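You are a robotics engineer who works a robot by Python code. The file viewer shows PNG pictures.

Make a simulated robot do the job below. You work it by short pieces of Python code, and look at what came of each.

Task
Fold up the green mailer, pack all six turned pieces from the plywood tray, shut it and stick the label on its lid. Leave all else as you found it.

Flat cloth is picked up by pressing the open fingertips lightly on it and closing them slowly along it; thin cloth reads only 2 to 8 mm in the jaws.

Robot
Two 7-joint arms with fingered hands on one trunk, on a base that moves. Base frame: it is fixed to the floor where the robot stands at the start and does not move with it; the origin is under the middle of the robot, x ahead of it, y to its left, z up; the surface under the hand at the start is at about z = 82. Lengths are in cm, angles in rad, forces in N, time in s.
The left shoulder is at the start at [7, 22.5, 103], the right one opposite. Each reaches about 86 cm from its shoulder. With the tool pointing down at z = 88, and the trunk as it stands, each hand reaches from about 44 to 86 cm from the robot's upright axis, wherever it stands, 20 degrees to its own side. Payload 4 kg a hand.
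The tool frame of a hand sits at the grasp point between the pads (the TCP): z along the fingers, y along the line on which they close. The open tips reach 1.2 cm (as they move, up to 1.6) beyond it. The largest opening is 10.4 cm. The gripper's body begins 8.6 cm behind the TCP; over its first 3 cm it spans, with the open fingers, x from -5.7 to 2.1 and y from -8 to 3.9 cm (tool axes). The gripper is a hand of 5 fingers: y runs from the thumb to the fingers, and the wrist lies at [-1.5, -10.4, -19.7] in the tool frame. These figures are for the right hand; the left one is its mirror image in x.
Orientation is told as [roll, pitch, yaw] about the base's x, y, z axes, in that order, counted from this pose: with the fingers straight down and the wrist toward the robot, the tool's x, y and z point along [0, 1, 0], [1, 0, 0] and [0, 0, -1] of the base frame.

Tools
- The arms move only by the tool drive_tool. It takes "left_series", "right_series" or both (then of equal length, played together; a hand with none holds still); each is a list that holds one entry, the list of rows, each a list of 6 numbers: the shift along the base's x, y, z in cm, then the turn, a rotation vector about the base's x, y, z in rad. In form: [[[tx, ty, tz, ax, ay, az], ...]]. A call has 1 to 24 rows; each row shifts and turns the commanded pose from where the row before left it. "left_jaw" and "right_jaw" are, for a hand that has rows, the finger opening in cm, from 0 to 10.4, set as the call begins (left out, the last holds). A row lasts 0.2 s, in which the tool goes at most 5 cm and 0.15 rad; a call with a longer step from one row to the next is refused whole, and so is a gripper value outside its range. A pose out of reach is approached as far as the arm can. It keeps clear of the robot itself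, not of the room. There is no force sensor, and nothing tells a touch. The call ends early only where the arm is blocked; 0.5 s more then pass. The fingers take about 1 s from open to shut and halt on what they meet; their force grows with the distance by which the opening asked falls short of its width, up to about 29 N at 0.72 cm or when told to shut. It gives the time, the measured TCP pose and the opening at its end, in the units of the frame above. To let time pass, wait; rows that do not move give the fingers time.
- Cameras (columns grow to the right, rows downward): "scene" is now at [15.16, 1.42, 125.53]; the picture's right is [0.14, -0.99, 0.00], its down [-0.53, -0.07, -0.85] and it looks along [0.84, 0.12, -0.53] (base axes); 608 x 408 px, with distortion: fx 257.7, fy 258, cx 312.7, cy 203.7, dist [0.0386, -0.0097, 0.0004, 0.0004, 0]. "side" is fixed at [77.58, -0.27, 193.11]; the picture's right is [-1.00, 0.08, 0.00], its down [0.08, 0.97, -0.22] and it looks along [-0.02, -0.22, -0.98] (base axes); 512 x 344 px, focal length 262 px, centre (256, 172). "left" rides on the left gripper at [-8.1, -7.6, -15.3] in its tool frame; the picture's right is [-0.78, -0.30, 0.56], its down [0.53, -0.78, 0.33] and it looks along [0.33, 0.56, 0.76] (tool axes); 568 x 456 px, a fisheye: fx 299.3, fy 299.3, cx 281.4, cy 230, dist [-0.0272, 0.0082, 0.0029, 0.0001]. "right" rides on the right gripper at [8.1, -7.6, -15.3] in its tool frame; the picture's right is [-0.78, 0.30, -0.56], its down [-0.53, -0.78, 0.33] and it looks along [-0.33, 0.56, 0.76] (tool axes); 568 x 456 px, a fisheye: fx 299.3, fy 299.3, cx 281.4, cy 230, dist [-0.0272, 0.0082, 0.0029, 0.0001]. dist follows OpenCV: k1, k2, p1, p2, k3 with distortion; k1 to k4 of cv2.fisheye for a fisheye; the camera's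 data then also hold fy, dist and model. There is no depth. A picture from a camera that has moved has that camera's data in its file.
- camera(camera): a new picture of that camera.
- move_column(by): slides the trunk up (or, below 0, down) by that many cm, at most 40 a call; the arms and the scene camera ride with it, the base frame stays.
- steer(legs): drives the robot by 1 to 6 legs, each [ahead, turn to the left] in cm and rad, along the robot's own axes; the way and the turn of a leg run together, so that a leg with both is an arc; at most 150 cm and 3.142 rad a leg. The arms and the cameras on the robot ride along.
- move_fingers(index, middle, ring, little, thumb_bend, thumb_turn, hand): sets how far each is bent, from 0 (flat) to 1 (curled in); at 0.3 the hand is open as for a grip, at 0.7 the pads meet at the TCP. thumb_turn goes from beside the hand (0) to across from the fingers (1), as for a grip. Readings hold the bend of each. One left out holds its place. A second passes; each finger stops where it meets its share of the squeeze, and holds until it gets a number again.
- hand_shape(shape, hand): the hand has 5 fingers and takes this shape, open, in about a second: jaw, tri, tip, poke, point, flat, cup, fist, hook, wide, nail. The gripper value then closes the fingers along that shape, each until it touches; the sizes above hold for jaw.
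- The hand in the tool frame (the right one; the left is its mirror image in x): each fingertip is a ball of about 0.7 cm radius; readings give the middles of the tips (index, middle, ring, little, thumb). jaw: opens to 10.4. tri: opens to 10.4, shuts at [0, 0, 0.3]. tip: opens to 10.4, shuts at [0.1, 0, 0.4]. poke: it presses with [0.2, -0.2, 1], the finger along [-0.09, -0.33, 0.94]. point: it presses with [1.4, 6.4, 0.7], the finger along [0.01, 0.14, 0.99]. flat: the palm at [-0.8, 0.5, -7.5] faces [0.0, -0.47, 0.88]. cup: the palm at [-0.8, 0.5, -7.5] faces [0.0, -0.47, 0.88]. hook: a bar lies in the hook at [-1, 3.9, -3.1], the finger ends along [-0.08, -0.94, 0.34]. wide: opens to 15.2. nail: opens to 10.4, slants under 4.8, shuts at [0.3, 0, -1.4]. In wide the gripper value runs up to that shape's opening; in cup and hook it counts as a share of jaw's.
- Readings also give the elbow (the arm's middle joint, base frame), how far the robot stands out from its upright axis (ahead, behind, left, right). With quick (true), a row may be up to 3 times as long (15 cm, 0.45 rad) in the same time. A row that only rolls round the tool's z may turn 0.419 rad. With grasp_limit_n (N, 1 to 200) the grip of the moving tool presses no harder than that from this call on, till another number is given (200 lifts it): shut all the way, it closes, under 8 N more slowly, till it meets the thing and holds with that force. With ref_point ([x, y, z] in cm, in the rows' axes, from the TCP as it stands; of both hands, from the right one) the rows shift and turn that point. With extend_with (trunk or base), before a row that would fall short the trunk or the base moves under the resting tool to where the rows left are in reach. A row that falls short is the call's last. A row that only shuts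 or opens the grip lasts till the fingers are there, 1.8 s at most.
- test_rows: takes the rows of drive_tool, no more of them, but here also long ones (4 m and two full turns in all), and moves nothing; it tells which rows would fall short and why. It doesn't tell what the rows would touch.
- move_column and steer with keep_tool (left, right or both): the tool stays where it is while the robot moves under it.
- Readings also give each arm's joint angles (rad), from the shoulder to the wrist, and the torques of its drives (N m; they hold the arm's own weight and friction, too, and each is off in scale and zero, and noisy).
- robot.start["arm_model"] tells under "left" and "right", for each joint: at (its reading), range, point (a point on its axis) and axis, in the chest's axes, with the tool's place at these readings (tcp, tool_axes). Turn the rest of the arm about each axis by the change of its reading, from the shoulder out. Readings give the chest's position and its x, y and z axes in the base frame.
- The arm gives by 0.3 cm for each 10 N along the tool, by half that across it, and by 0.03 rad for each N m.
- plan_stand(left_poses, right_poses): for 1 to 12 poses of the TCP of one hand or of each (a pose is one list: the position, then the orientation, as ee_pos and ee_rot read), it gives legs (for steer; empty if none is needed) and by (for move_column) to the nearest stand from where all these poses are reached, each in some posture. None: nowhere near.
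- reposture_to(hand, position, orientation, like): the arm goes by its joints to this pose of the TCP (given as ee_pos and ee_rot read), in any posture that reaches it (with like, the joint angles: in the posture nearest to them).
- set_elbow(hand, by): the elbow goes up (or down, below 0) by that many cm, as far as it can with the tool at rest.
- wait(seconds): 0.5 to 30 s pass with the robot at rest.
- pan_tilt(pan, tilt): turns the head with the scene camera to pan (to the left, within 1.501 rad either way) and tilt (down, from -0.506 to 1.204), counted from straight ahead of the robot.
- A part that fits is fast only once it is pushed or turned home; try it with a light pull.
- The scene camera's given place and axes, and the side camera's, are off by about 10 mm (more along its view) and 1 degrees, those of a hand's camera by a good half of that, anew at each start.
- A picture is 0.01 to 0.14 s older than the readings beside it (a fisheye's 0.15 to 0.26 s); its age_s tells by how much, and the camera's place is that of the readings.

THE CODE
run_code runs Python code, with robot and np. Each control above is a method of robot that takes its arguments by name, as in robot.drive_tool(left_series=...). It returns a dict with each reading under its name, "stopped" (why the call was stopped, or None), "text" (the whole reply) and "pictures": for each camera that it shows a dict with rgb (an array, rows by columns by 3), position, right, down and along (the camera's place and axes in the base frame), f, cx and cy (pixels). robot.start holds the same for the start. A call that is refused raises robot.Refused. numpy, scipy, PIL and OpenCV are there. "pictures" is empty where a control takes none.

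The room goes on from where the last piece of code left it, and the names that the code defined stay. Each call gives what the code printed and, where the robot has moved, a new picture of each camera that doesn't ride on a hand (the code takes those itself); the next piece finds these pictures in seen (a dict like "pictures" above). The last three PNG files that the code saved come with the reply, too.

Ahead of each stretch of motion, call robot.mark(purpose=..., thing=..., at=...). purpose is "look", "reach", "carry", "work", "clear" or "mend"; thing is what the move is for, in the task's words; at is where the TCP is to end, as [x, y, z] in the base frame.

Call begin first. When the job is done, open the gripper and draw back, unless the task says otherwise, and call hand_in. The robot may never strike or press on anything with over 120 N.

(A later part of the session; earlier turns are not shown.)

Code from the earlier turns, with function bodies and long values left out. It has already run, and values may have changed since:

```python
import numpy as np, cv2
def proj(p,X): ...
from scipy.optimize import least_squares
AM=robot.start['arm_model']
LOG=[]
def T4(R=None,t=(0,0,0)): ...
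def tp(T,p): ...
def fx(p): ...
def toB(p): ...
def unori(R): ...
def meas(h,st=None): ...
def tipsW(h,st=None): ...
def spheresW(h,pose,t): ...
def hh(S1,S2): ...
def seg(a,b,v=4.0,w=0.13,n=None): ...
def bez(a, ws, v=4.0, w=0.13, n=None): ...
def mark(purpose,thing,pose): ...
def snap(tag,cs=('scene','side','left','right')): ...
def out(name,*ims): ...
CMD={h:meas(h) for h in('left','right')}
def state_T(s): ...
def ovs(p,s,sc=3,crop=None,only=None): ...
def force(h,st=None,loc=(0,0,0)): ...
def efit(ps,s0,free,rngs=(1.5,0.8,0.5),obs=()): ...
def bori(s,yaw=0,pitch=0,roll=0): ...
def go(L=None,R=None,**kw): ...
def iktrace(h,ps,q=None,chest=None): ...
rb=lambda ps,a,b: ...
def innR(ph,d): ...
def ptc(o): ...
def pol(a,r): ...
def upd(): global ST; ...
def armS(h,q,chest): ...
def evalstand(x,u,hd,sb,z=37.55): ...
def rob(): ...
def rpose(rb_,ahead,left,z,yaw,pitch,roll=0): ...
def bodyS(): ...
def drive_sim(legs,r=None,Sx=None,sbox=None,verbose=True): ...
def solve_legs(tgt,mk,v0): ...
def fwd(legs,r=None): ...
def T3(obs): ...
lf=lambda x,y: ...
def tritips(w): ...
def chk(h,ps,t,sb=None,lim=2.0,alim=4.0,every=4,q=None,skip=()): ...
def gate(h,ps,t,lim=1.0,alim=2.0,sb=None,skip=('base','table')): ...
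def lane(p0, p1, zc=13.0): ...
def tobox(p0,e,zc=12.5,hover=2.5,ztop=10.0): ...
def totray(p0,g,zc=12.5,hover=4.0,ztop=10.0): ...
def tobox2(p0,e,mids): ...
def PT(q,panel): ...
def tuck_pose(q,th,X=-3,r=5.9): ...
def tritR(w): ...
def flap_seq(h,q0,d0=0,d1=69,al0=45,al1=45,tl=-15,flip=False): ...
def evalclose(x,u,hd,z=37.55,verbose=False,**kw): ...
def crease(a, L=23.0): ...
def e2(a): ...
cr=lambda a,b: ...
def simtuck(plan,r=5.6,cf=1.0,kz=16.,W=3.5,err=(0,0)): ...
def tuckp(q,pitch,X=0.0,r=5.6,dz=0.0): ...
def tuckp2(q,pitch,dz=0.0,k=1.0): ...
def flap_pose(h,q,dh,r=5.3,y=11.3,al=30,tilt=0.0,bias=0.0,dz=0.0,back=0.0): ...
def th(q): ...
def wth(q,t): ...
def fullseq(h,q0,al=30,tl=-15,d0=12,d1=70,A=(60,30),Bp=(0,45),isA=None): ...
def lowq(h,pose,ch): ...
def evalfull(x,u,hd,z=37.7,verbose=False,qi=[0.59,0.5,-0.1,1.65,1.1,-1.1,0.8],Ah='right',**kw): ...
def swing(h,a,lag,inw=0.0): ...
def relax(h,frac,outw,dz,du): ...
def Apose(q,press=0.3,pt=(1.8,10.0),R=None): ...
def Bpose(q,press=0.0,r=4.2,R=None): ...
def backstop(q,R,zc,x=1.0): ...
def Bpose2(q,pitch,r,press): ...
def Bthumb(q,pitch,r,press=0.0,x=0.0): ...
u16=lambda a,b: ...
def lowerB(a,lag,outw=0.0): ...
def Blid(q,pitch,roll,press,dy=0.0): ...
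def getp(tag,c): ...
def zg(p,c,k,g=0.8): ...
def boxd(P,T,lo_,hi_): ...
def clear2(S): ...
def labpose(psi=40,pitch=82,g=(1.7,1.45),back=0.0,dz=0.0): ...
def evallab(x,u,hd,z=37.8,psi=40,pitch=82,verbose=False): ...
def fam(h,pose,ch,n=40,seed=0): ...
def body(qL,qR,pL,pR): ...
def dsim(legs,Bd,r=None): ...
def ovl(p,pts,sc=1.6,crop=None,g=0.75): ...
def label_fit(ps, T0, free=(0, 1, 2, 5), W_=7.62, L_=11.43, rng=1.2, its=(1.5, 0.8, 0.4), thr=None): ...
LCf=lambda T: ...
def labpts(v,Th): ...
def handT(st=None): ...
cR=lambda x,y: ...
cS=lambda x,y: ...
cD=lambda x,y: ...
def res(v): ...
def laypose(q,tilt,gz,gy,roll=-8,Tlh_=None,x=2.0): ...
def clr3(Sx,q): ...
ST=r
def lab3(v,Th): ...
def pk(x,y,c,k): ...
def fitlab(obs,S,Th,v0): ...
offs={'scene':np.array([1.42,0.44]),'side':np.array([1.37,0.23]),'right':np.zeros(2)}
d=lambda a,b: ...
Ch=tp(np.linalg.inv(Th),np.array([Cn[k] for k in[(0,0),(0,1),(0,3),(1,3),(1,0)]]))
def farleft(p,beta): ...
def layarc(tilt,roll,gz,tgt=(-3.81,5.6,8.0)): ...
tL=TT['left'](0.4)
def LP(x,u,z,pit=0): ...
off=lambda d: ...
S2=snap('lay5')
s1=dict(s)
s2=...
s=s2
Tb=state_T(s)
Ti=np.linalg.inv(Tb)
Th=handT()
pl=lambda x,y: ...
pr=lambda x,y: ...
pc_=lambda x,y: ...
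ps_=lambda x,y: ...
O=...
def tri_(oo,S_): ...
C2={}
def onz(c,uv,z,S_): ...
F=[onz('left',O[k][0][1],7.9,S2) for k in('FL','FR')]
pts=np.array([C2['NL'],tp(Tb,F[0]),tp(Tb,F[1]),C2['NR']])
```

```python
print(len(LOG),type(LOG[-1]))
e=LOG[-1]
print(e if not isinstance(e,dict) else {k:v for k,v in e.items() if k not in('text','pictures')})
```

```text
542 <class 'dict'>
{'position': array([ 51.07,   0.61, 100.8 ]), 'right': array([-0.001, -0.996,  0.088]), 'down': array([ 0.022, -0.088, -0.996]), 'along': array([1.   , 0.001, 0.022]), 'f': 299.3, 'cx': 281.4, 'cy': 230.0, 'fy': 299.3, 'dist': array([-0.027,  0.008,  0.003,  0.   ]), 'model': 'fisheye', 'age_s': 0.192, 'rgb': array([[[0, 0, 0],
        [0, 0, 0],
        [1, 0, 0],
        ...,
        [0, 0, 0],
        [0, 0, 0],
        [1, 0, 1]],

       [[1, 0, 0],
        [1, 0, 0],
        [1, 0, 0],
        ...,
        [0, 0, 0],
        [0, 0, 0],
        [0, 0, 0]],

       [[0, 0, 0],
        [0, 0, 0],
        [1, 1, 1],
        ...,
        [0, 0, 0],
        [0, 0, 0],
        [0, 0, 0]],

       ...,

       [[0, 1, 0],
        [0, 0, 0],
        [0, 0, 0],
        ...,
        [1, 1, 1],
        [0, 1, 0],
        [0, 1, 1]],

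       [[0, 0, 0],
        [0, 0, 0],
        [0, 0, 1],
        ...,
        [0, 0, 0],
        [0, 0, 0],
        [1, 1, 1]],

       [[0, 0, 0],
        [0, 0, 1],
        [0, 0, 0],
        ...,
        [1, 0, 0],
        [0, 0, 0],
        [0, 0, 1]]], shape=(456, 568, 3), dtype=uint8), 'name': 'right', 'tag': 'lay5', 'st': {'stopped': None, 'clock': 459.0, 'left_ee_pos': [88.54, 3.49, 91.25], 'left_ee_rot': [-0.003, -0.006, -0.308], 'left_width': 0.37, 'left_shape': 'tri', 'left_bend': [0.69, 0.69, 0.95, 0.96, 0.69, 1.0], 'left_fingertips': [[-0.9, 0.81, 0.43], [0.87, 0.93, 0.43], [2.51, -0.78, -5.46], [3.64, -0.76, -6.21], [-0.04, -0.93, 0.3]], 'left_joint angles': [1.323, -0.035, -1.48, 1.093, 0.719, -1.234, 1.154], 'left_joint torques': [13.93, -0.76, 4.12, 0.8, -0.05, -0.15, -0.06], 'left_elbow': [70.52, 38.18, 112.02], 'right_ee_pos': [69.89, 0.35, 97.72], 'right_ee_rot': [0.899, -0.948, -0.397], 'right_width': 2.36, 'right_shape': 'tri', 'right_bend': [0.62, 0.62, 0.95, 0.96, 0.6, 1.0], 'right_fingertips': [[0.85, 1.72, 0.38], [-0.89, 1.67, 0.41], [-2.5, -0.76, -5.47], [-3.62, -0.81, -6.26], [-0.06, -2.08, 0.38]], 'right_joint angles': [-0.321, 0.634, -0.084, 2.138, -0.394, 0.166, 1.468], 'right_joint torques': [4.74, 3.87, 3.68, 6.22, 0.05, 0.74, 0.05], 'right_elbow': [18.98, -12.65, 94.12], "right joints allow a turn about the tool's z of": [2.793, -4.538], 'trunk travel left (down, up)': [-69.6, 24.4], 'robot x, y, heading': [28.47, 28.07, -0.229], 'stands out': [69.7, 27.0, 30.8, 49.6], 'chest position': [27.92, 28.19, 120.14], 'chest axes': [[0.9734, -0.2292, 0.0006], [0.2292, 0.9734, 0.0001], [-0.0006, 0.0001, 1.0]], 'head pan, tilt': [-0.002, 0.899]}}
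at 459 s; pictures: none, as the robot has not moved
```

```python
last=None
for e in LOG:
    st=e.get('st')
    if not st or 'right_width' not in st: continue
    key=(e['tag'],)
    if key==last: continue
    last=key; f=np.array(st['right_fingertips'])
    print(e['tag'],st['clock'],st['right_shape'],st['right_width'],f[0,1],f[4,1],'| L',st['left_width'])
```

```text
s4 18.2 jaw 3.91 2.73 -2.79 | L 7.1
s5 19.5 jaw 3.91 2.73 -2.79 | L 7.04
s6 23.0 jaw 4.03 2.73 -2.75 | L 7.1
s7 24.4 jaw 3.97 2.73 -2.71 | L 6.8
s8 26.1 jaw 3.98 2.73 -2.76 | L 6.72
s9 31.7 jaw 4.04 2.73 -2.66 | L 9.19
s10 35.0 jaw 4.06 2.73 -2.81 | L 9.18
s11 37.8 jaw 4.78 2.73 -3.84 | L 9.09
s12 40.9 jaw 4.03 2.73 -2.8 | L 9.92
s13 48.0 jaw 0.0 0.11 -1.05 | L 5.5
s14 54.5 jaw 0.0 0.22 -0.96 | L 0.55
s15 55.7 jaw 0.0 0.19 -0.99 | L 0.47
s16 58.6 jaw 0.0 0.19 -0.99 | L 0.54
s17 63.1 jaw 0.0 -0.23 0.91 | L 0.54
s18 66.0 jaw 0.0 0.35 -0.65 | L 0.54
s19 76.7 jaw 0.1 0.42 -0.9 | L 0.49
s20 80.1 jaw 0.0 0.37 -0.85 | L 0.44
s21 86.2 jaw 9.58 5.46 -5.6 | L 9.61
s21b 86.7 jaw 9.58 5.46 -5.6 | L 0.0
s22 91.5 jaw 9.5 5.46 -5.6 | L 0.0
s23 94.6 jaw 9.41 5.31 -5.53 | L 0.0
s24 96.3 jaw 9.75 5.5 -5.53 | L 9.6
s25 97.9 jaw 9.51 5.5 -5.53 | L 0.0
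s26 100.0 jaw 9.08 5.5 -5.3 | L 0.0
s27 101.1 jaw 9.53 5.5 -5.49 | L 9.58
s28 104.4 jaw 9.24 5.5 -5.41 | L 9.58
c3 104.4 jaw 9.24 5.5 -5.41 | L 9.58
wide 105.9 jaw 9.25 5.5 -5.25 | L 15.22
T0 108.5 jaw 9.11 5.5 -5.21 | L 9.19
e80 111.1 jaw 9.5 5.5 -5.51 | L 9.25
e150 113.5 jaw 9.35 5.5 -5.14 | L 8.17
e150b 113.5 jaw 9.35 5.5 -5.14 | L 8.17
e150c 114.6 jaw 9.23 5.5 -5.21 | L 7.34
e150d 115.9 jaw 9.07 5.5 -5.18 | L 5.74
e150e 117.7 jaw 9.67 5.5 -5.69 | L 5.47
e150f 119.9 jaw 9.41 5.5 -5.6 | L 4.47
hold2 121.6 jaw 9.17 5.5 -5.64 | L 3.82
under 125.5 jaw 9.33 5.31 -5.31 | L 15.22
up 128.2 jaw 9.34 5.41 -5.31 | L 15.22
ph66 129.9 jaw 9.33 5.41 -5.31 | L 15.22
hook 133.4 jaw 9.49 5.41 -5.56 | L 15.21
pull 135.4 jaw 9.47 5.41 -5.56 | L 15.17
ph107 136.8 jaw 9.47 5.41 -5.56 | L 15.21
sq1 138.1 jaw 9.47 5.41 -5.56 | L 10.41
sq2 139.1 jaw 9.47 5.41 -5.56 | L 9.19
sq3 140.2 jaw 9.47 5.41 -5.56 | L 6.27
sq4 141.7 jaw 9.47 5.41 -5.56 | L 5.38
sq5 143.7 jaw 9.47 5.41 -5.56 | L 5.37
sq6 145.8 jaw 9.47 5.41 -5.56 | L 1.75
sq7 146.6 jaw 9.47 5.41 -5.56 | L 2.79
sq8 149.8 jaw 9.47 5.41 -5.56 | L 2.31
onb 152.9 jaw 9.47 5.41 -5.56 | L 1.82
rg 158.1 jaw 0.0 0.46 -0.6 | L 1.68
sq9 161.5 jaw 0.0 0.44 -0.75 | L 3.97
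sq10 162.2 jaw 0.0 0.44 -0.75 | L 3.31
sq11 163.7 jaw 0.0 0.5 -0.75 | L 1.98
sq12 164.8 jaw 0.0 0.57 -0.76 | L 1.65
sq13 165.7 jaw 0.0 0.48 -0.76 | L 3.41
x 165.7 jaw 0.0 0.48 -0.76 | L 3.41
top 167.5 jaw 0.0 0.44 -0.68 | L 4.22
t2 171.1 jaw 0.0 0.54 -0.72 | L 4.19
t3 176.0 jaw 0.48 1.03 -1.09 | L 4.19
efR 182.3 jaw 0.55 1.03 -1.09 | L 0.1
ebR0 185.3 jaw 0.55 1.03 -1.09 | L 0.07
c2start 185.3 jaw 0.55 1.03 -1.09 | L 0.07
ebR1 187.2 jaw 0.5 1.03 -1.09 | L 0.07
ebR2 188.9 jaw 0.46 1.03 -1.09 | L 0.07
rR0 193.9 wide 15.19 8.21 -8.4 | L 0.07
rR1 196.2 wide 15.18 8.25 -8.4 | L 0.07
rR2 198.2 wide 15.19 8.22 -8.4 | L 0.07
rR3 200.1 wide 15.19 8.22 -8.4 | L 0.07
rR4 202.6 wide 15.14 8.3 -8.4 | L 0.07
rR5 204.4 wide 15.18 8.26 -8.4 | L 0.07
rR6 205.8 wide 12.44 7.88 -6.1 | L 0.07
rR7 205.8 wide 12.44 7.88 -6.1 | L 0.07
rR8 216.2 wide 12.87 7.88 -5.26 | L 0.07
rR9 220.0 fingers 3.68 3.82 -1.26 | L 0.07
rR10 222.8 fingers 2.33 2.68 -0.96 | L 0.07
rR11 223.8 wide 0.44 1.02 -0.76 | L 0.07
rR12 224.7 wide 0.47 1.02 -0.77 | L 0.06
carry 227.0 wide 0.43 0.92 -0.9 | L 0.05
rR13 229.1 wide 4.01 2.6 -2.84 | L 0.11
free 234.9 wide 3.68 2.6 -2.74 | L 6.34
stand2 243.4 wide 3.68 2.6 -2.74 | L 6.34
tr0 245.6 wide 3.68 2.6 -2.74 | L 9.47
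tr1 247.3 wide 3.68 2.6 -2.74 | L 9.53
disc0 249.0 wide 3.68 2.6 -2.74 | L 9.52
disc1 249.7 wide 3.68 2.6 -2.74 | L 7.96
disc2 254.0 wide 3.68 2.6 -2.74 | L 7.34
bowl0 264.9 wide 3.68 2.6 -2.74 | L 9.53
bowl1 266.4 wide 3.68 2.6 -2.74 | L 7.96
bowl2 271.5 wide 3.68 2.6 -2.74 | L 7.86
knob0 277.1 wide 3.68 2.6 -2.74 | L 6.47
knob1 279.6 wide 3.68 2.6 -2.74 | L 3.57
knob2 284.9 wide 3.68 2.6 -2.74 | L 3.43
dip0 291.1 wide 3.68 2.6 -2.74 | L 1.95
dip1 292.0 wide 3.68 2.6 -2.74 | L 1.95
dip2 292.7 wide 3.68 2.6 -2.74 | L 0.53
dip3 293.8 wide 3.68 2.6 -2.74 | L 0.52
dip4 298.1 wide 3.68 2.6 -2.74 | L 0.45
dr0 303.3 wide 3.68 2.6 -2.74 | L 6.32
dr2 309.9 wide 3.68 2.6 -2.74 | L 3.95
lr0 315.2 wide 3.68 2.6 -2.74 | L 5.93
lr2 320.7 wide 3.68 2.6 -2.74 | L 3.74
pre_release 320.7 wide 3.68 2.6 -2.74 | L 3.74
tuckhover 326.4 wide 3.68 2.6 -2.74 | L 3.39
tuckpinch 329.7 wide 3.68 2.6 -2.74 | L 0.0
tuckhalf 331.4 wide 3.68 2.6 -2.74 | L 0.0
tuck90 332.9 wide 3.68 2.6 -2.74 | L 0.0
tuckdone 339.8 wide 3.68 2.6 -2.74 | L 3.5
closestand 350.3 tri 10.3 5.52 -5.86 | L 3.5
flappre 356.9 tri 10.3 5.47 -6.02 | L 3.5
flapopen 359.6 tri 3.42 1.92 -2.39 | L 3.12
flap45 363.2 tri 0.0 0.14 -0.75 | L 0.0
flap90 364.7 tri 0.0 0.31 -0.92 | L 0.0
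swing66 366.0 tri 0.0 0.52 -0.9 | L 0.0
swing60 367.2 tri 0.0 0.59 -0.86 | L 0.0
swing49 368.3 tri 0.0 0.51 -0.95 | L 0.0
Ahover 375.7 tri 0.38 0.94 -0.97 | L 0.0
Bhover 382.6 tri 0.51 0.94 -1.03 | L 0.44
tuckin 384.6 tri 0.43 0.94 -0.99 | L 0.3
tuckin2 387.8 tri 0.32 0.94 -0.88 | L 0.55
tuckfree 390.1 tri 0.49 0.94 -1.06 | L 4.76
tuckin3 393.2 tri 0.31 0.94 -0.85 | L 5.15
tuckin4 395.0 tri 0.52 0.94 -1.02 | L 4.99
shut 397.3 tri 0.51 0.94 -1.02 | L 4.91
released 399.6 tri 0.51 0.94 -1.02 | L 4.94
aisle 408.1 tri 3.21 2.34 -2.38 | L 4.94
labstand 420.0 tri 3.21 2.34 -2.38 | L 4.94
labway 422.2 tri 3.21 2.34 -2.38 | L 4.94
labpre 423.8 tri 3.21 2.34 -2.38 | L 4.94
labpre2 423.8 tri 3.21 2.34 -2.38 | L 4.94
labpinch 426.9 tri 0.0 0.39 -0.87 | L 4.94
labpull 428.0 tri 0.0 0.27 -0.77 | L 4.94
labup 429.1 tri 0.0 0.27 -0.77 | L 4.94
labcarry 431.4 tri 0.0 0.23 -0.77 | L 4.94
labcarry2 432.9 tri 0.0 0.23 -0.77 | L 4.94
lay0 450.0 tri 0.0 0.23 -0.73 | L 4.94
lay1 453.2 tri 0.0 0.23 -0.73 | L 0.45
lay2 455.2 tri 0.0 0.23 -0.73 | L 0.45
lay3 456.4 tri 0.0 0.23 -0.73 | L 0.48
lay4 459.0 tri 2.36 1.72 -2.08 | L 0.37
lay5 459.0 tri 2.36 1.72 -2.08 | L 0.37
at 459 s; pictures: none, as the robot has not moved
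```

```python
def lframe(NL,NR,tilt):
    a,b=tp(Ti,NL),tp(Ti,NR); x=(b-a)/np.linalg.norm(b-a); y=np.array([0,np.cos(np.radians(tilt)),-np.sin(np.radians(tilt))]); y-=x*(x@y); y/=np.linalg.norm(y)
    return Tb@T4(np.c_[x,y,np.cross(x,y)],(a+b)/2+[0,0,0.1])
Tl2=lframe(C2['NL'],C2['NR'],27); Tlh2=np.linalg.inv(Th)@Tl2
t2=np.array(ST['right_fingertips']); print('tips in label',tp(np.linalg.inv(Tl2),tipsW('right')).round(2))
print('corners in label',{k:tp(np.linalg.inv(Tl2),v).round(1).tolist() for k,v in C2.items()})
for tilt,gz,gy,roll in[(35,10.3,-5,-3),(45,10.6,-4.6,-2),(55,11,-4.1,0),(70,11.4,-3.2,0)]:
    p=laypose(s,tilt,gz,gy,roll,Tlh2,x=0); SR=spheresW('right',p,t2); Q,E,El=iktrace('right',seg(CMD['right'],p))
    print(tilt,'ypr',np.round(unori(p[1]),0),{k:(round(float(v[0]),1),v[1]) for k,v in clr3(SR,s).items() if v[0]<5},Q[-1].round(2),E.max().round(2))
    for yaw,pit,x,U in[(0,0,0,3.8),(0,0,0,1),(0,0,-2,0),(-30,0,-1,0),(-30,15,-1,0),(-45,15,-1,0),(-60,15,-1,0),(-60,25,0,0)]:
        pl_=(tp(Tb,[x,U,9.0]),bori(s,yaw,pit)); print('      L',yaw,pit,x,U,hh(spheresW('left',pl_,tL),SR))
for yaw,pit,x,U in[(0,0,0,3.8),(-30,0,-1,0),(-30,15,-1,0),(-45,15,-1,0),(-60,15,-1,0),(-60,25,0,0)]:
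    pl_=(tp(Tb,[x,U,9.0]),bori(s,yaw,pit)); Q,E,El=iktrace('left',seg(CMD['left'],pl_)); print(yaw,pit,Q[-1].round(2),E.max().round(2),El[-1].round(0))
print(np.array(AM['left']['range']).T)
```

```text
tips in label [[ 1.93  0.2   3.21]
 [ 3.08  1.41  2.73]
 [ 7.83 -2.02 -0.23]
 [ 9.14 -1.81 -0.58]
 [ 1.79  0.26 -0.7 ]]
corners in label {'NL': [-3.9, 0.0, -0.1], 'NR': [3.9, 0.0, -0.1], 'FL': [-3.5, 11.4, -1.4], 'FR': [4.3, 11.0, -1.2]}
35 ypr [46. 60. 34.] {'f': (1.3, 14), 'l': (1.5, 4), 'oR': (3.2, 20), 'sR': (3.0, 20)} [-0.04  0.57 -0.34  1.95 -0.39 -0.    1.51] 0.0
      L 0 0 0 3.8 (2.1, 14, 0)
      L 0 0 0 1 (-0.1, 14, 0)
      L 0 0 -2 0 (1.5, 14, 0)
      L -30 0 -1 0 (2.0, 14, 0)
      L -30 15 -1 0 (2.0, 10, 0)
      L -45 15 -1 0 (1.7, 10, 0)
      L -60 15 -1 0 (1.4, 10, 0)
      L -60 25 0 0 (1.0, 10, 0)
45 ypr [40. 49. 40.] {'f': (2.2, 14), 'l': (1.8, 4), 'oR': (3.9, 20), 'sR': (3.7, 20)} [ 0.08  0.74 -0.5   2.01 -0.25 -0.22  1.62] 0.0
      L 0 0 0 3.8 (1.4, 14, 0)
      L 0 0 0 1 (-0.3, 14, 0)
      L 0 0 -2 0 (1.7, 14, 0)
      L -30 0 -1 0 (1.9, 10, 0)
      L -30 15 -1 0 (1.3, 10, 0)
      L -45 15 -1 0 (1.1, 10, 0)
      L -60 15 -1 0 (0.8, 10, 0)
      L -60 25 0 0 (0.3, 10, 0)
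55 ypr [31. 38. 45.] {'f': (3.2, 14), 'l': (2.2, 4), 'oR': (4.6, 20), 'sR': (4.2, 13)} [ 0.26  0.87 -0.66  2.03 -0.04 -0.37  1.69] 0.01
      L 0 0 0 3.8 (0.8, 14, 0)
      L 0 0 0 1 (-0.2, 14, 0)
      L 0 0 -2 0 (2.0, 14, 0)
      L -30 0 -1 0 (1.2, 10, 0)
      L -30 15 -1 0 (0.8, 10, 0)
      L -45 15 -1 0 (0.5, 10, 0)
      L -60 15 -1 0 (0.4, 10, 0)
      L -60 25 0 0 (-0.1, 10, 0)
70 ypr [16. 16. 47.] {'f': (4.6, 14), 'l': (2.6, 1), 'oR': (4.9, 20), 'sR': (4.4, 13)} [ 0.59  0.97 -0.92  2.01  0.4  -0.55  1.63] 0.01
      L 0 0 0 3.8 (0.1, 14, 0)
      L 0 0 0 1 (0.6, 14, 0)
      L 0 0 -2 0 (1.1, 22, 22)
      L -30 0 -1 0 (0.2, 10, 0)
      L -30 15 -1 0 (0.3, 10, 0)
      L -45 15 -1 0 (0.2, 10, 0)
      L -60 15 -1 0 (0.2, 10, 0)
      L -60 25 0 0 (-0.2, 10, 0)
0 0 [ 1.31 -0.04 -1.49  1.19  0.68 -1.36  1.31] 0.0 [-33. -18.  30.]
-30 0 [ 1.3   0.16 -1.5   1.45  0.82 -1.12  0.89] 0.0 [-40. -20.  29.]
-30 15 [ 1.26  0.26 -1.58  1.64  0.46 -1.    1.16] 0.0 [-43. -21.  28.]
-45 15 [ 1.27  0.32 -1.57  1.6   0.67 -0.75  0.81] 0.0 [-45. -22.  28.]
-60 15 [ 1.31  0.34 -1.59  1.5   1.11 -0.55  0.27] 0.0 [-45. -22.  30.]
-60 25 [ 1.31  0.37 -1.69  1.54  0.82 -0.32  0.57] 0.0 [-46. -23.  30.]
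[[-1.152 -0.401 -2.566  0.035 -2.862 -2.007 -3.002]
 [ 2.967  2.566  2.566  2.513  2.862  2.007  3.002]]
at 459 s; pictures: none, as the robot has not moved
```

```python
def LP(x,u,z,yaw=-30,pit=5): return (tp(Tb,[x,u,z]),bori(s,yaw,pit))
Rb=Tb[:3,:3]; p=CMD['right']
d=np.array([-3.7-1.3,5.5+2.0,0])
off=lambda d:(p[0]+Rb@np.array(d,float),p[1])
Rp=[off(d*f+[0,0,z]) for f,z in[(0.02,0.1),(0.08,0.4),(0.2,0.8),(0.4,1.1),(0.6,1.2),(0.8,1.2),(0.95,1.1),(1,1.0)]]
l0=CMD['left']; Lh=LP(-1.5,4.8,14.5)
Lp=bez(l0,[(l0[0]+[0,0,6],l0[1]),Lh],n=len(Rp))
Lp=Lp
print([hh(spheresW('left',a,tL),spheresW('right',b,t2)) for a,b in zip(Lp,Rp)])
print([tp(Ti,a[0]).round(1).tolist() for a in Lp])
mark('mend','label',Rp[-1])
go(Lp,Rp)
print(force('left'),force('right'))
S=snap('lay6'); Th2=handT()
Ch2=tp(np.linalg.inv(Th),np.array([C2[k] for k in('NL','FL','FR','NR')])); pts=tp(Th2,Ch2); print(tp(Ti,pts).round(1))
out('a.png',ovl(S['right'],pts,3.2,(60,200,400,440)))
out('b.png',ovl(S['scene'],pts,6,(280,110,450,240)))
out('c.png',ovl(S['left'],pts,2.6,(200,150,568,456)))
```

```text
[(6.8, 22, 11), (7.2, 22, 11), (6.9, 22, 11), (6.3, 22, 11), (6.1, 22, 10), (5.5, 14, 0), (4.2, 14, 0), (3.7, 14, 0)]
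[[-0.7, 6.8, 10.4], [-0.8, 6.6, 12.2], [-1.0, 6.3, 13.2], [-1.1, 6.0, 13.8], [-1.2, 5.7, 14.1], [-1.3, 5.4, 14.3], [-1.4, 5.1, 14.5], [-1.5, 4.8, 14.5]]
left p [-11.97  12.33  14.78] ypr [-14.4   5.3  -0.2] err [ 0.05 -0.07  0.28] [ 0.2 -0.2 -0. ] w 0.56 q [1.374, 0.168, -1.426, 1.384, 0.859, -1.082, 0.794] elb [-40. -19.  32.]
right p [-6.98  5.63 16.56] ypr [50.7 65.5 27.5] err [-0.17  0.08  0.07] [-0.1 -0.2 -0.2] w 2.36 q [0.037, 0.602, -0.356, 2.0, -0.387, -0.007, 1.463] elb [ 32. -30.  10.]
[ 0.6 -0.2 -0.1] [ 4.3 -3.  -0.4]
[[-4.6 -4.  14.8]
 [-3.7  5.5  8.5]
 [ 4.   5.4  9.6]
 [ 3.1 -3.9 15.6]]
at 461 s; pictures: scene, side, a.png, b.png, c.png
```

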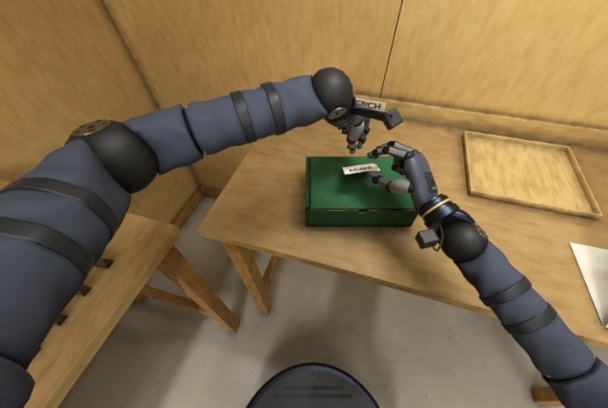

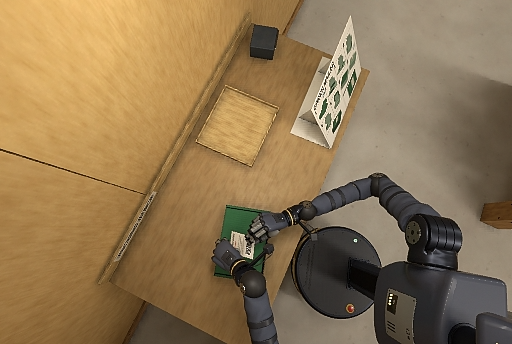

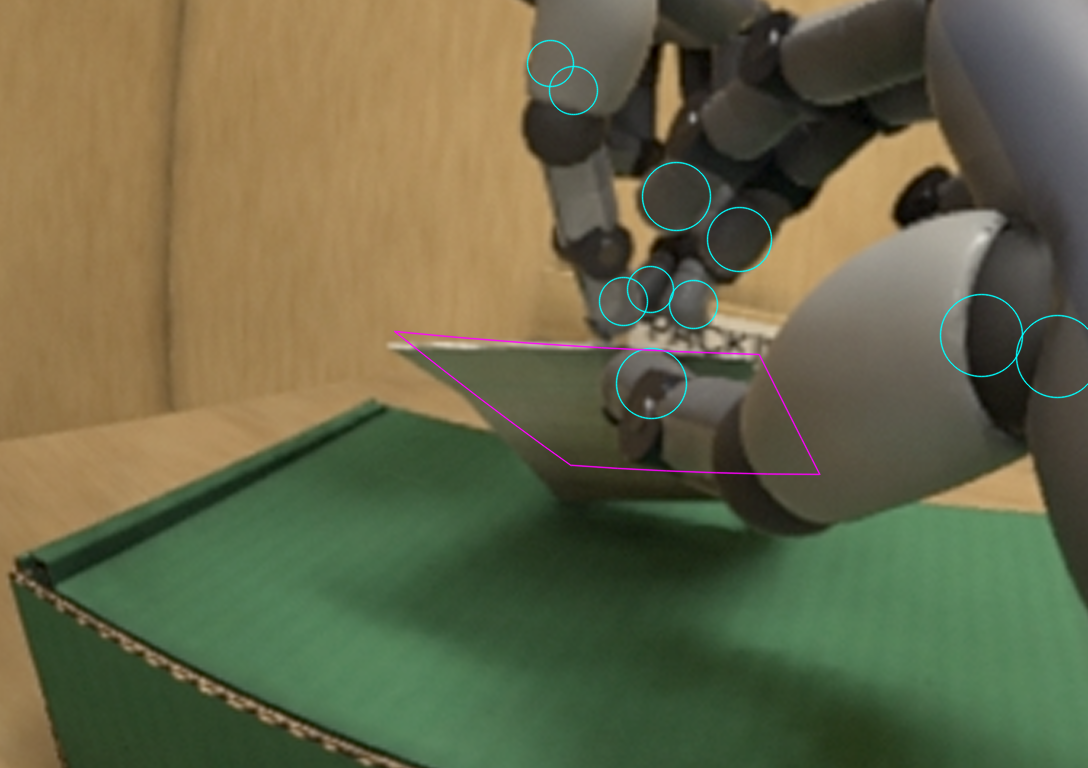

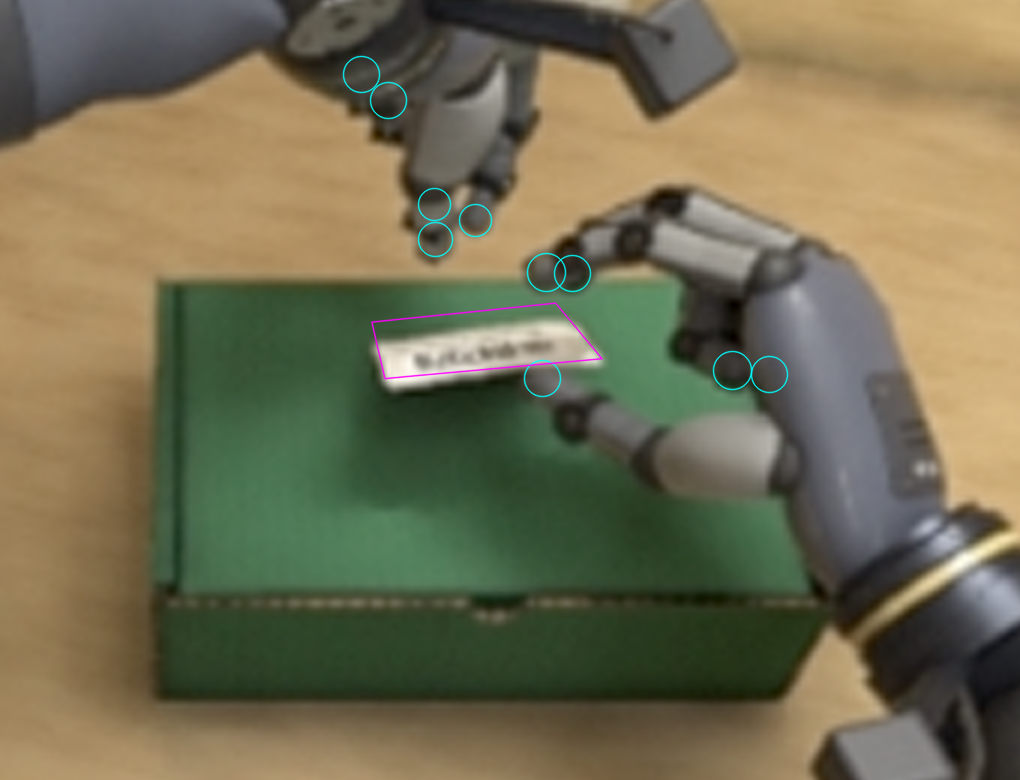

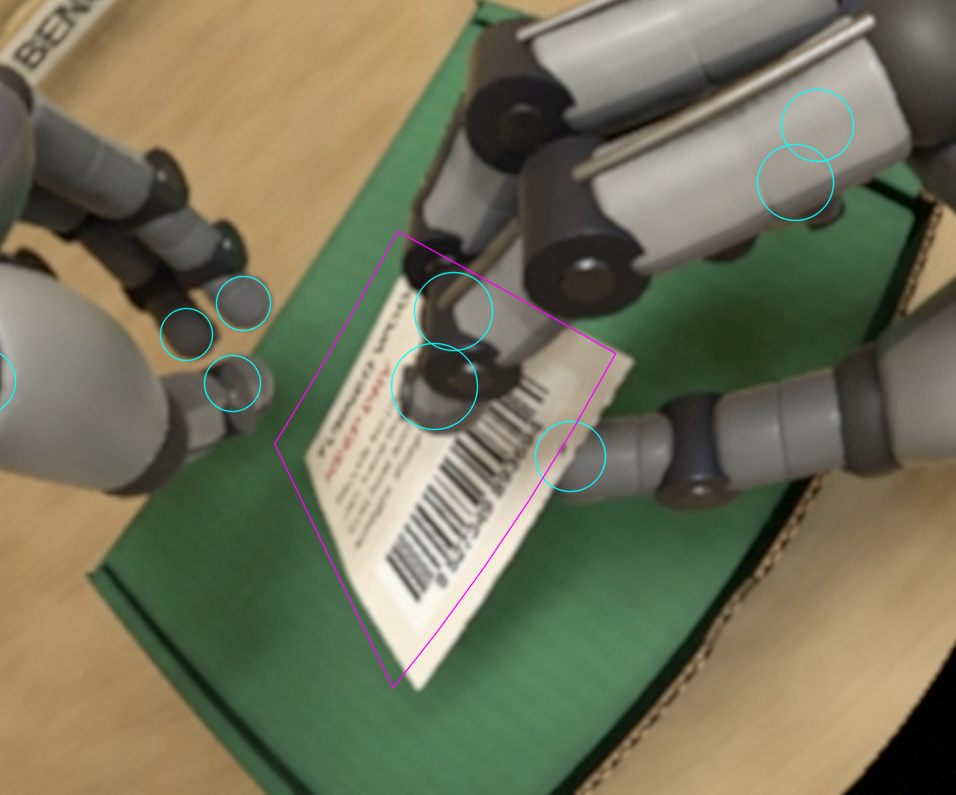

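```python
Tlc=Ti@Th2@Tlh2; print(Tlc.round(2))
arc=[laypose(s,ti,gz,gy,ro,Tlh2,x=x) for ti,gz,gy,ro,x in[(28,14.4,-4.2,-6,-0.7),(30,13.4,-4.6,-5.5,-0.6),(32,12.4,-4.9,-5,-0.45),(34.5,11.5,-5.1,-4,-0.3),(37,10.8,-5.2,-3.3,-0.2),(38,10.4,-5.2,-3,-0.15)]]
Lp=seg(CMD['left'],LP(-0.6,3.7,10.8),n=len(arc))
print([hh(spheresW('left',a,tL),spheresW('right',b,t2)) for a,b in zip(Lp,arc)])
for q_ in(LP(-0.6,3.7,8.8),LP(-1.0,0.2,8.8),LP(-1.0,0.2,10.5)): print(hh(spheresW('left',q_,tL),spheresW('right',arc[-1],t2)))
print({k:(round(float(v[0]),1),v[1]) for k,v in clr3(spheresW('right',arc[-1],t2),s).items() if v[0]<5})
SL=spheresW('left',LP(-1.0,0.2,8.8),tL); SR=spheresW('right',arc[-1],t2)
for tg in np.unique(SL[:,4]): print(int(tg),hh(SL[SL[:,4]==tg],SR),end='; ')
```

```text
[[ 0.99  0.03 -0.1  -0.75]
 [ 0.02  0.89  0.46 -3.95]
 [ 0.11 -0.46  0.88 15.26]
 [ 0.    0.    0.    1.  ]]
[(3.6, 14, 0), (3.7, 14, 0), (3.9, 14, 0), (3.9, 14, 0), (3.9, 14, 0), (3.6, 14, 0)]
(3.2, 14, 0)
(2.0, 14, 0)
(2.3, 14, 0)
{'f': (1.6, 14), 'l': (1.7, 4), 'oR': (3.6, 20), 'sR': (3.4, 20)}
0 (3.9, 0, 1); 1 (5.3, 1, 1); 2 (5.2, 2, 0); 3 (6.3, 3, 0); 4 (4.4, 4, 1); 10 (2.6, 10, 1); 11 (4.9, 11, 1); 12 (5.2, 12, 0); 13 (6.1, 13, 0); 14 (2.0, 14, 0); 20 (4.0, 20, 10); 21 (8.0, 21, 10); 22 (6.7, 22, 20);
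at 461 s; pictures: none, as the robot has not moved
```

```python
mark('mend','label',arc[-1])
go(Lp,arc)
print(force('left'),force('right'))
S=snap('lay7')
LT=tp(Tb,np.array([(-3.81,-5.72,7.8),(-3.81,5.72,7.95),(3.81,5.72,7.95),(3.81,-5.72,7.8)]))
out('a.png',ovl(S['right'],LT,3.2,(60,200,400,440)))
out('b.png',ovl(S['scene'],LT,6,(280,110,450,240)))
out('c.png',ovl(S['left'],LT,2.6,(200,150,568,456)))
```

```text
left p [-10.85  11.67  10.9 ] ypr [-14.3   5.2  -0.2] err [0.01 0.09 0.1 ] [ 0.2 -0.3  0.1] w 0.56 q [1.307, 0.15, -1.456, 1.382, 0.778, -1.052, 0.841] elb [-40. -19.  29.]
right p [-6.07  4.74 11.61] ypr [43.9 56.5 35.6] err [-0.06 -0.01  0.21] [-0.2 -0.1 -0.3] w 2.36 q [-0.021, 0.628, -0.386, 1.995, -0.314, -0.099, 1.499] elb [ 33. -31.  11.]
[ 0.9  0.3 -0.2] [ 2.  -1.5 -0.2]
at 463 s; pictures: scene, side, a.png, b.png, c.png
```

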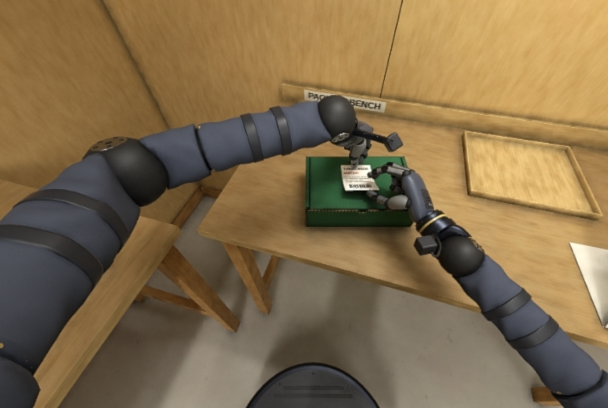

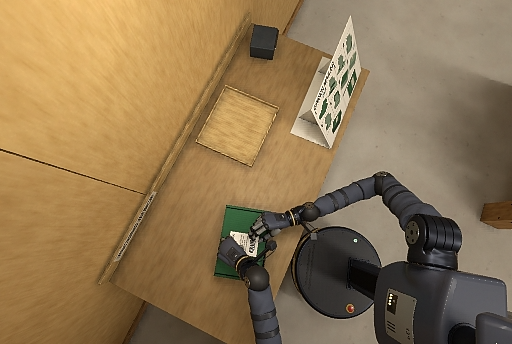

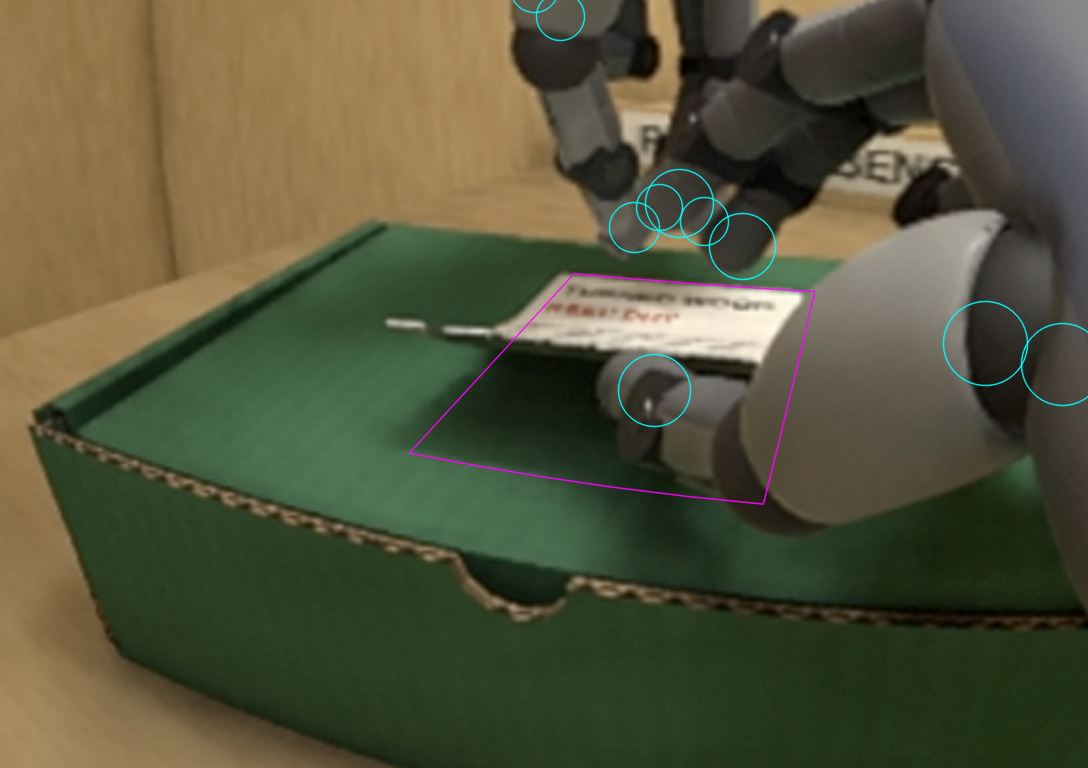

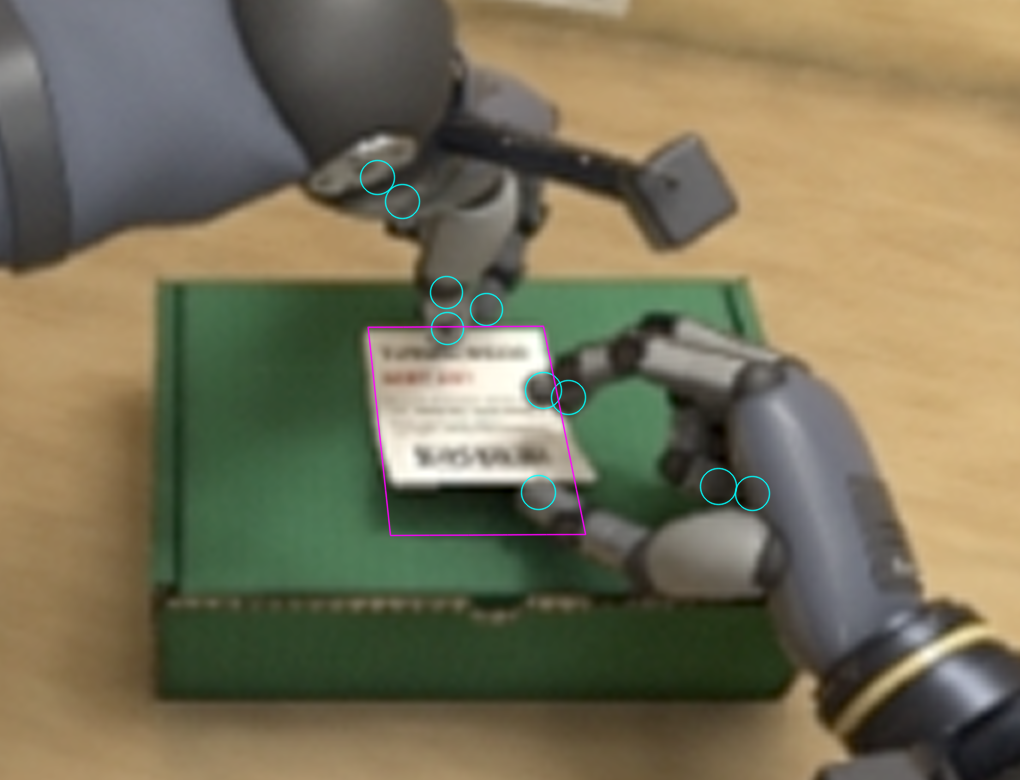

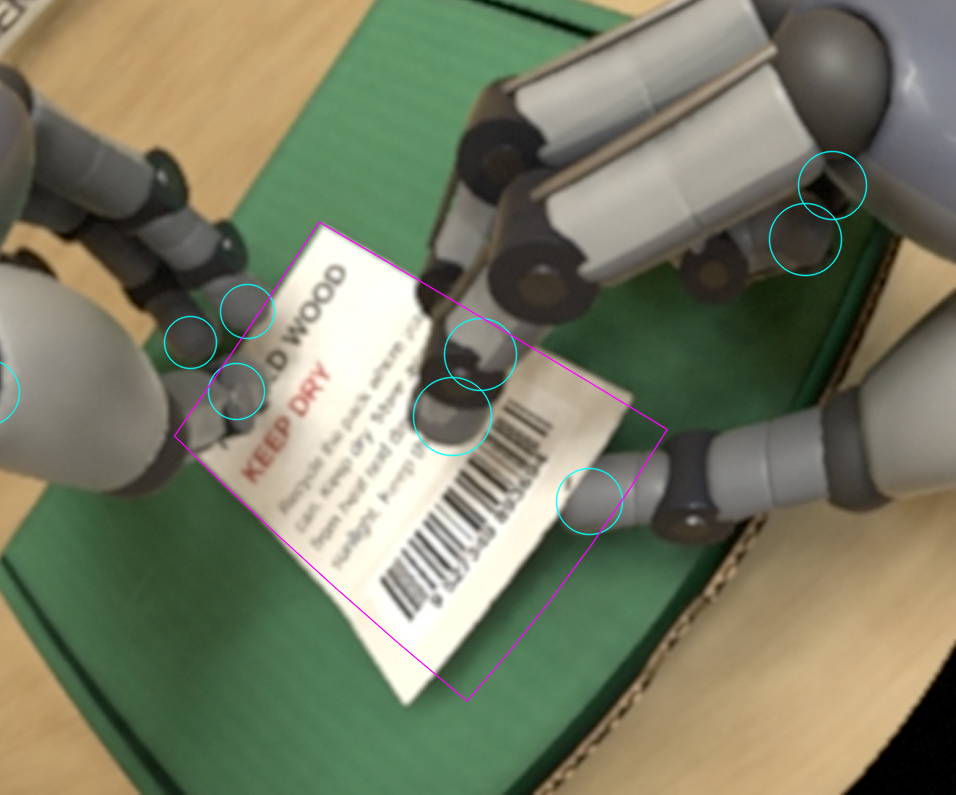

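```python
mark('work','label',LP(-0.4,3.7,8.8))
go([LP(-0.45,3.7,9.6),LP(-0.4,3.7,8.8),LP(-0.4,3.7,8.2),LP(-0.4,3.7,7.8),LP(-0.4,3.7,7.8),LP(-0.4,3.7,7.8)],None)
print(force('left'),force('right')); print(tp(Ti,tipsW('left')).round(2))
S=snap('lay8')
out('a.png',zg(S['right'],(140,230,360,380),5))
out('c.png',ovl(S['left'],LT,2.6,(200,150,568,456)))
```

```text
left p [-10.64  11.64   9.06] ypr [-14.5   5.   -0.2] err [0.03 0.01 1.26] [-0.  -0.2 -0.1] w 0.35 q [1.285, 0.134, -1.484, 1.344, 0.763, -1.009, 0.848] elb [-39. -19.  29.]
right p [-6.11  4.54 11.71] ypr [43.8 56.5 35.5] err [-0.1  -0.21  0.31] [-0.1 -0.2 -0.3] w 2.11 q [-0.023, 0.625, -0.386, 1.991, -0.316, -0.096, 1.499] elb [ 33. -32.  10.]
[-1.5 -3.9 16.8] [ 4.3 -3.2  0.1]
[[ 0.91  4.01  8.66]
 [-0.64  4.97  8.71]
 [-3.19  3.88 14.42]
 [-4.19  4.41 15.17]
 [-0.86  3.03  8.7 ]]
at 465 s; pictures: scene, side, a.png, c.png
```

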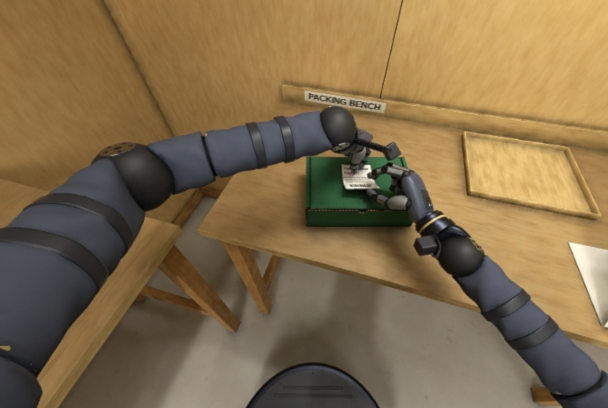

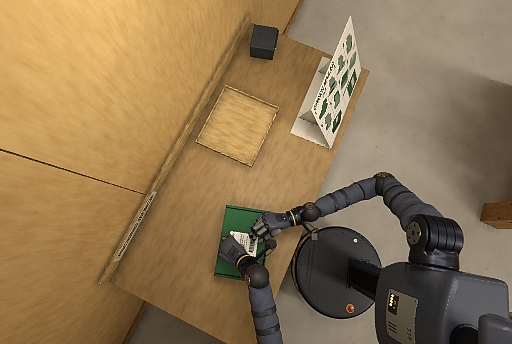

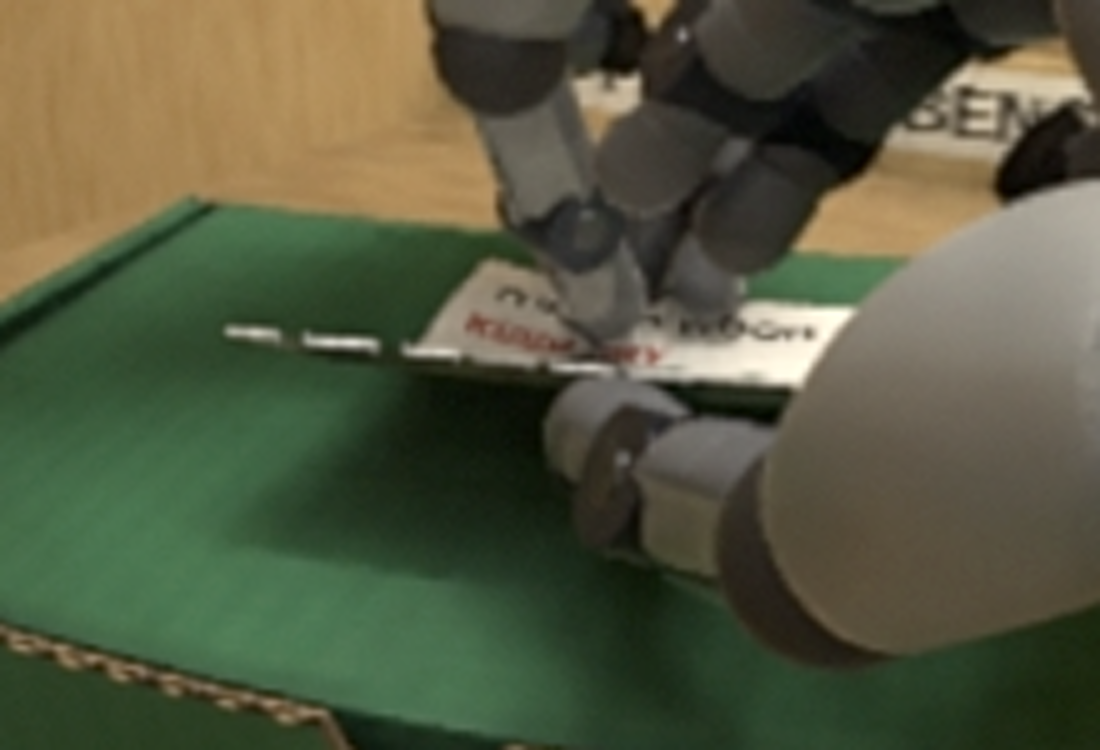

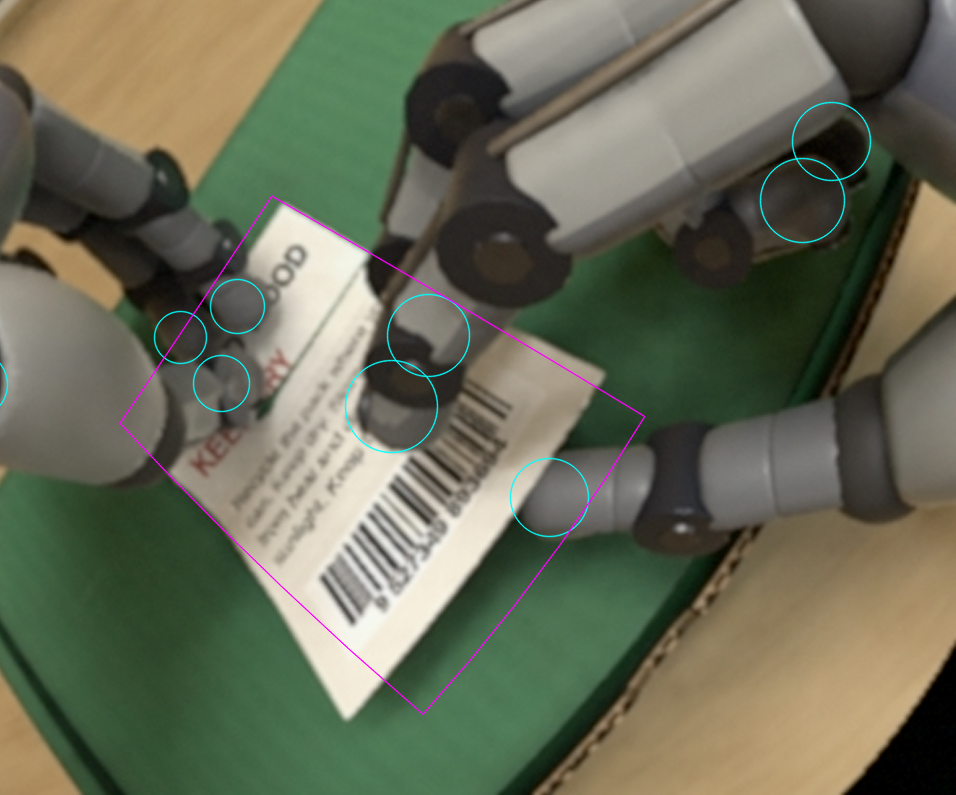

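```python
fL0,fR0=force('left'),force('right')
Rp=[laypose(s,ti,gz,gy,-3,Tlh2,x=x) for ti,gz,gy,x in[(41,10.35,-5.4,-0.1),(44,10.3,-5.65,-0.05),(47,10.2,-5.95,0.0),(50,10.1,-6.3,0.1)]]
print([hh(spheresW('left',meas('left'),tL),spheresW('right',b,t2)) for b in Rp])
print({k:(round(float(v[0]),1),v[1]) for k,v in clr3(spheresW('right',Rp[-1],t2),s).items() if v[0]<5})
mark('clear','label',Rp[-1])
go(None,Rp)
print(force('left')-fL0,force('right')-fR0); print(tp(Ti,tipsW('left')).round(2)[[0,1,4]]); print(tp(Ti,tipsW('right')).round(2)[[0,1,4]])
S=snap('lay9')
out('a.png',zg(S['right'],(140,200,380,380),4.6))
out('b.png',ovl(S['scene'],LT,6,(280,110,450,240)))
out('c.png',ovl(S['left'],LT,2.6,(200,150,568,456)))
```

```text
[(3.2, 14, 0), (3.4, 14, 0), (3.6, 14, 0), (3.9, 14, 0)]
{'f': (1.4, 14), 'l': (1.5, 4), 'oR': (4.2, 20), 'sR': (3.9, 20)}
left p [-10.74  11.7    8.92] ypr [-14.5   5.2  -0.2] err [-0.07  0.07  1.12] [ 0.1 -0.3 -0.1] w 0.33 q [1.285, 0.136, -1.484, 1.344, 0.761, -1.009, 0.848] elb [-39. -19.  29.]
right p [-5.74  3.92 10.89] ypr [35.2 43.1 40.5] err [-0.23  0.01  0.02] [0.1 0.1 0. ] w 2.11 q [0.094, 0.817, -0.55, 2.072, -0.185, -0.326, 1.642] elb [ 36. -28.  15.]
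[-0.2  3.2 -0.5] [ 1.4 -0.8  0.5]
[[ 0.83  4.09  8.52]
 [-0.72  5.06  8.57]
 [-0.86  3.02  8.54]]
[[ 1.7  -3.65 12.12]
 [ 2.92 -3.23 10.95]
 [ 1.73 -6.42  9.69]]
at 467 s; pictures: scene, side, a.png, b.png, c.png
```

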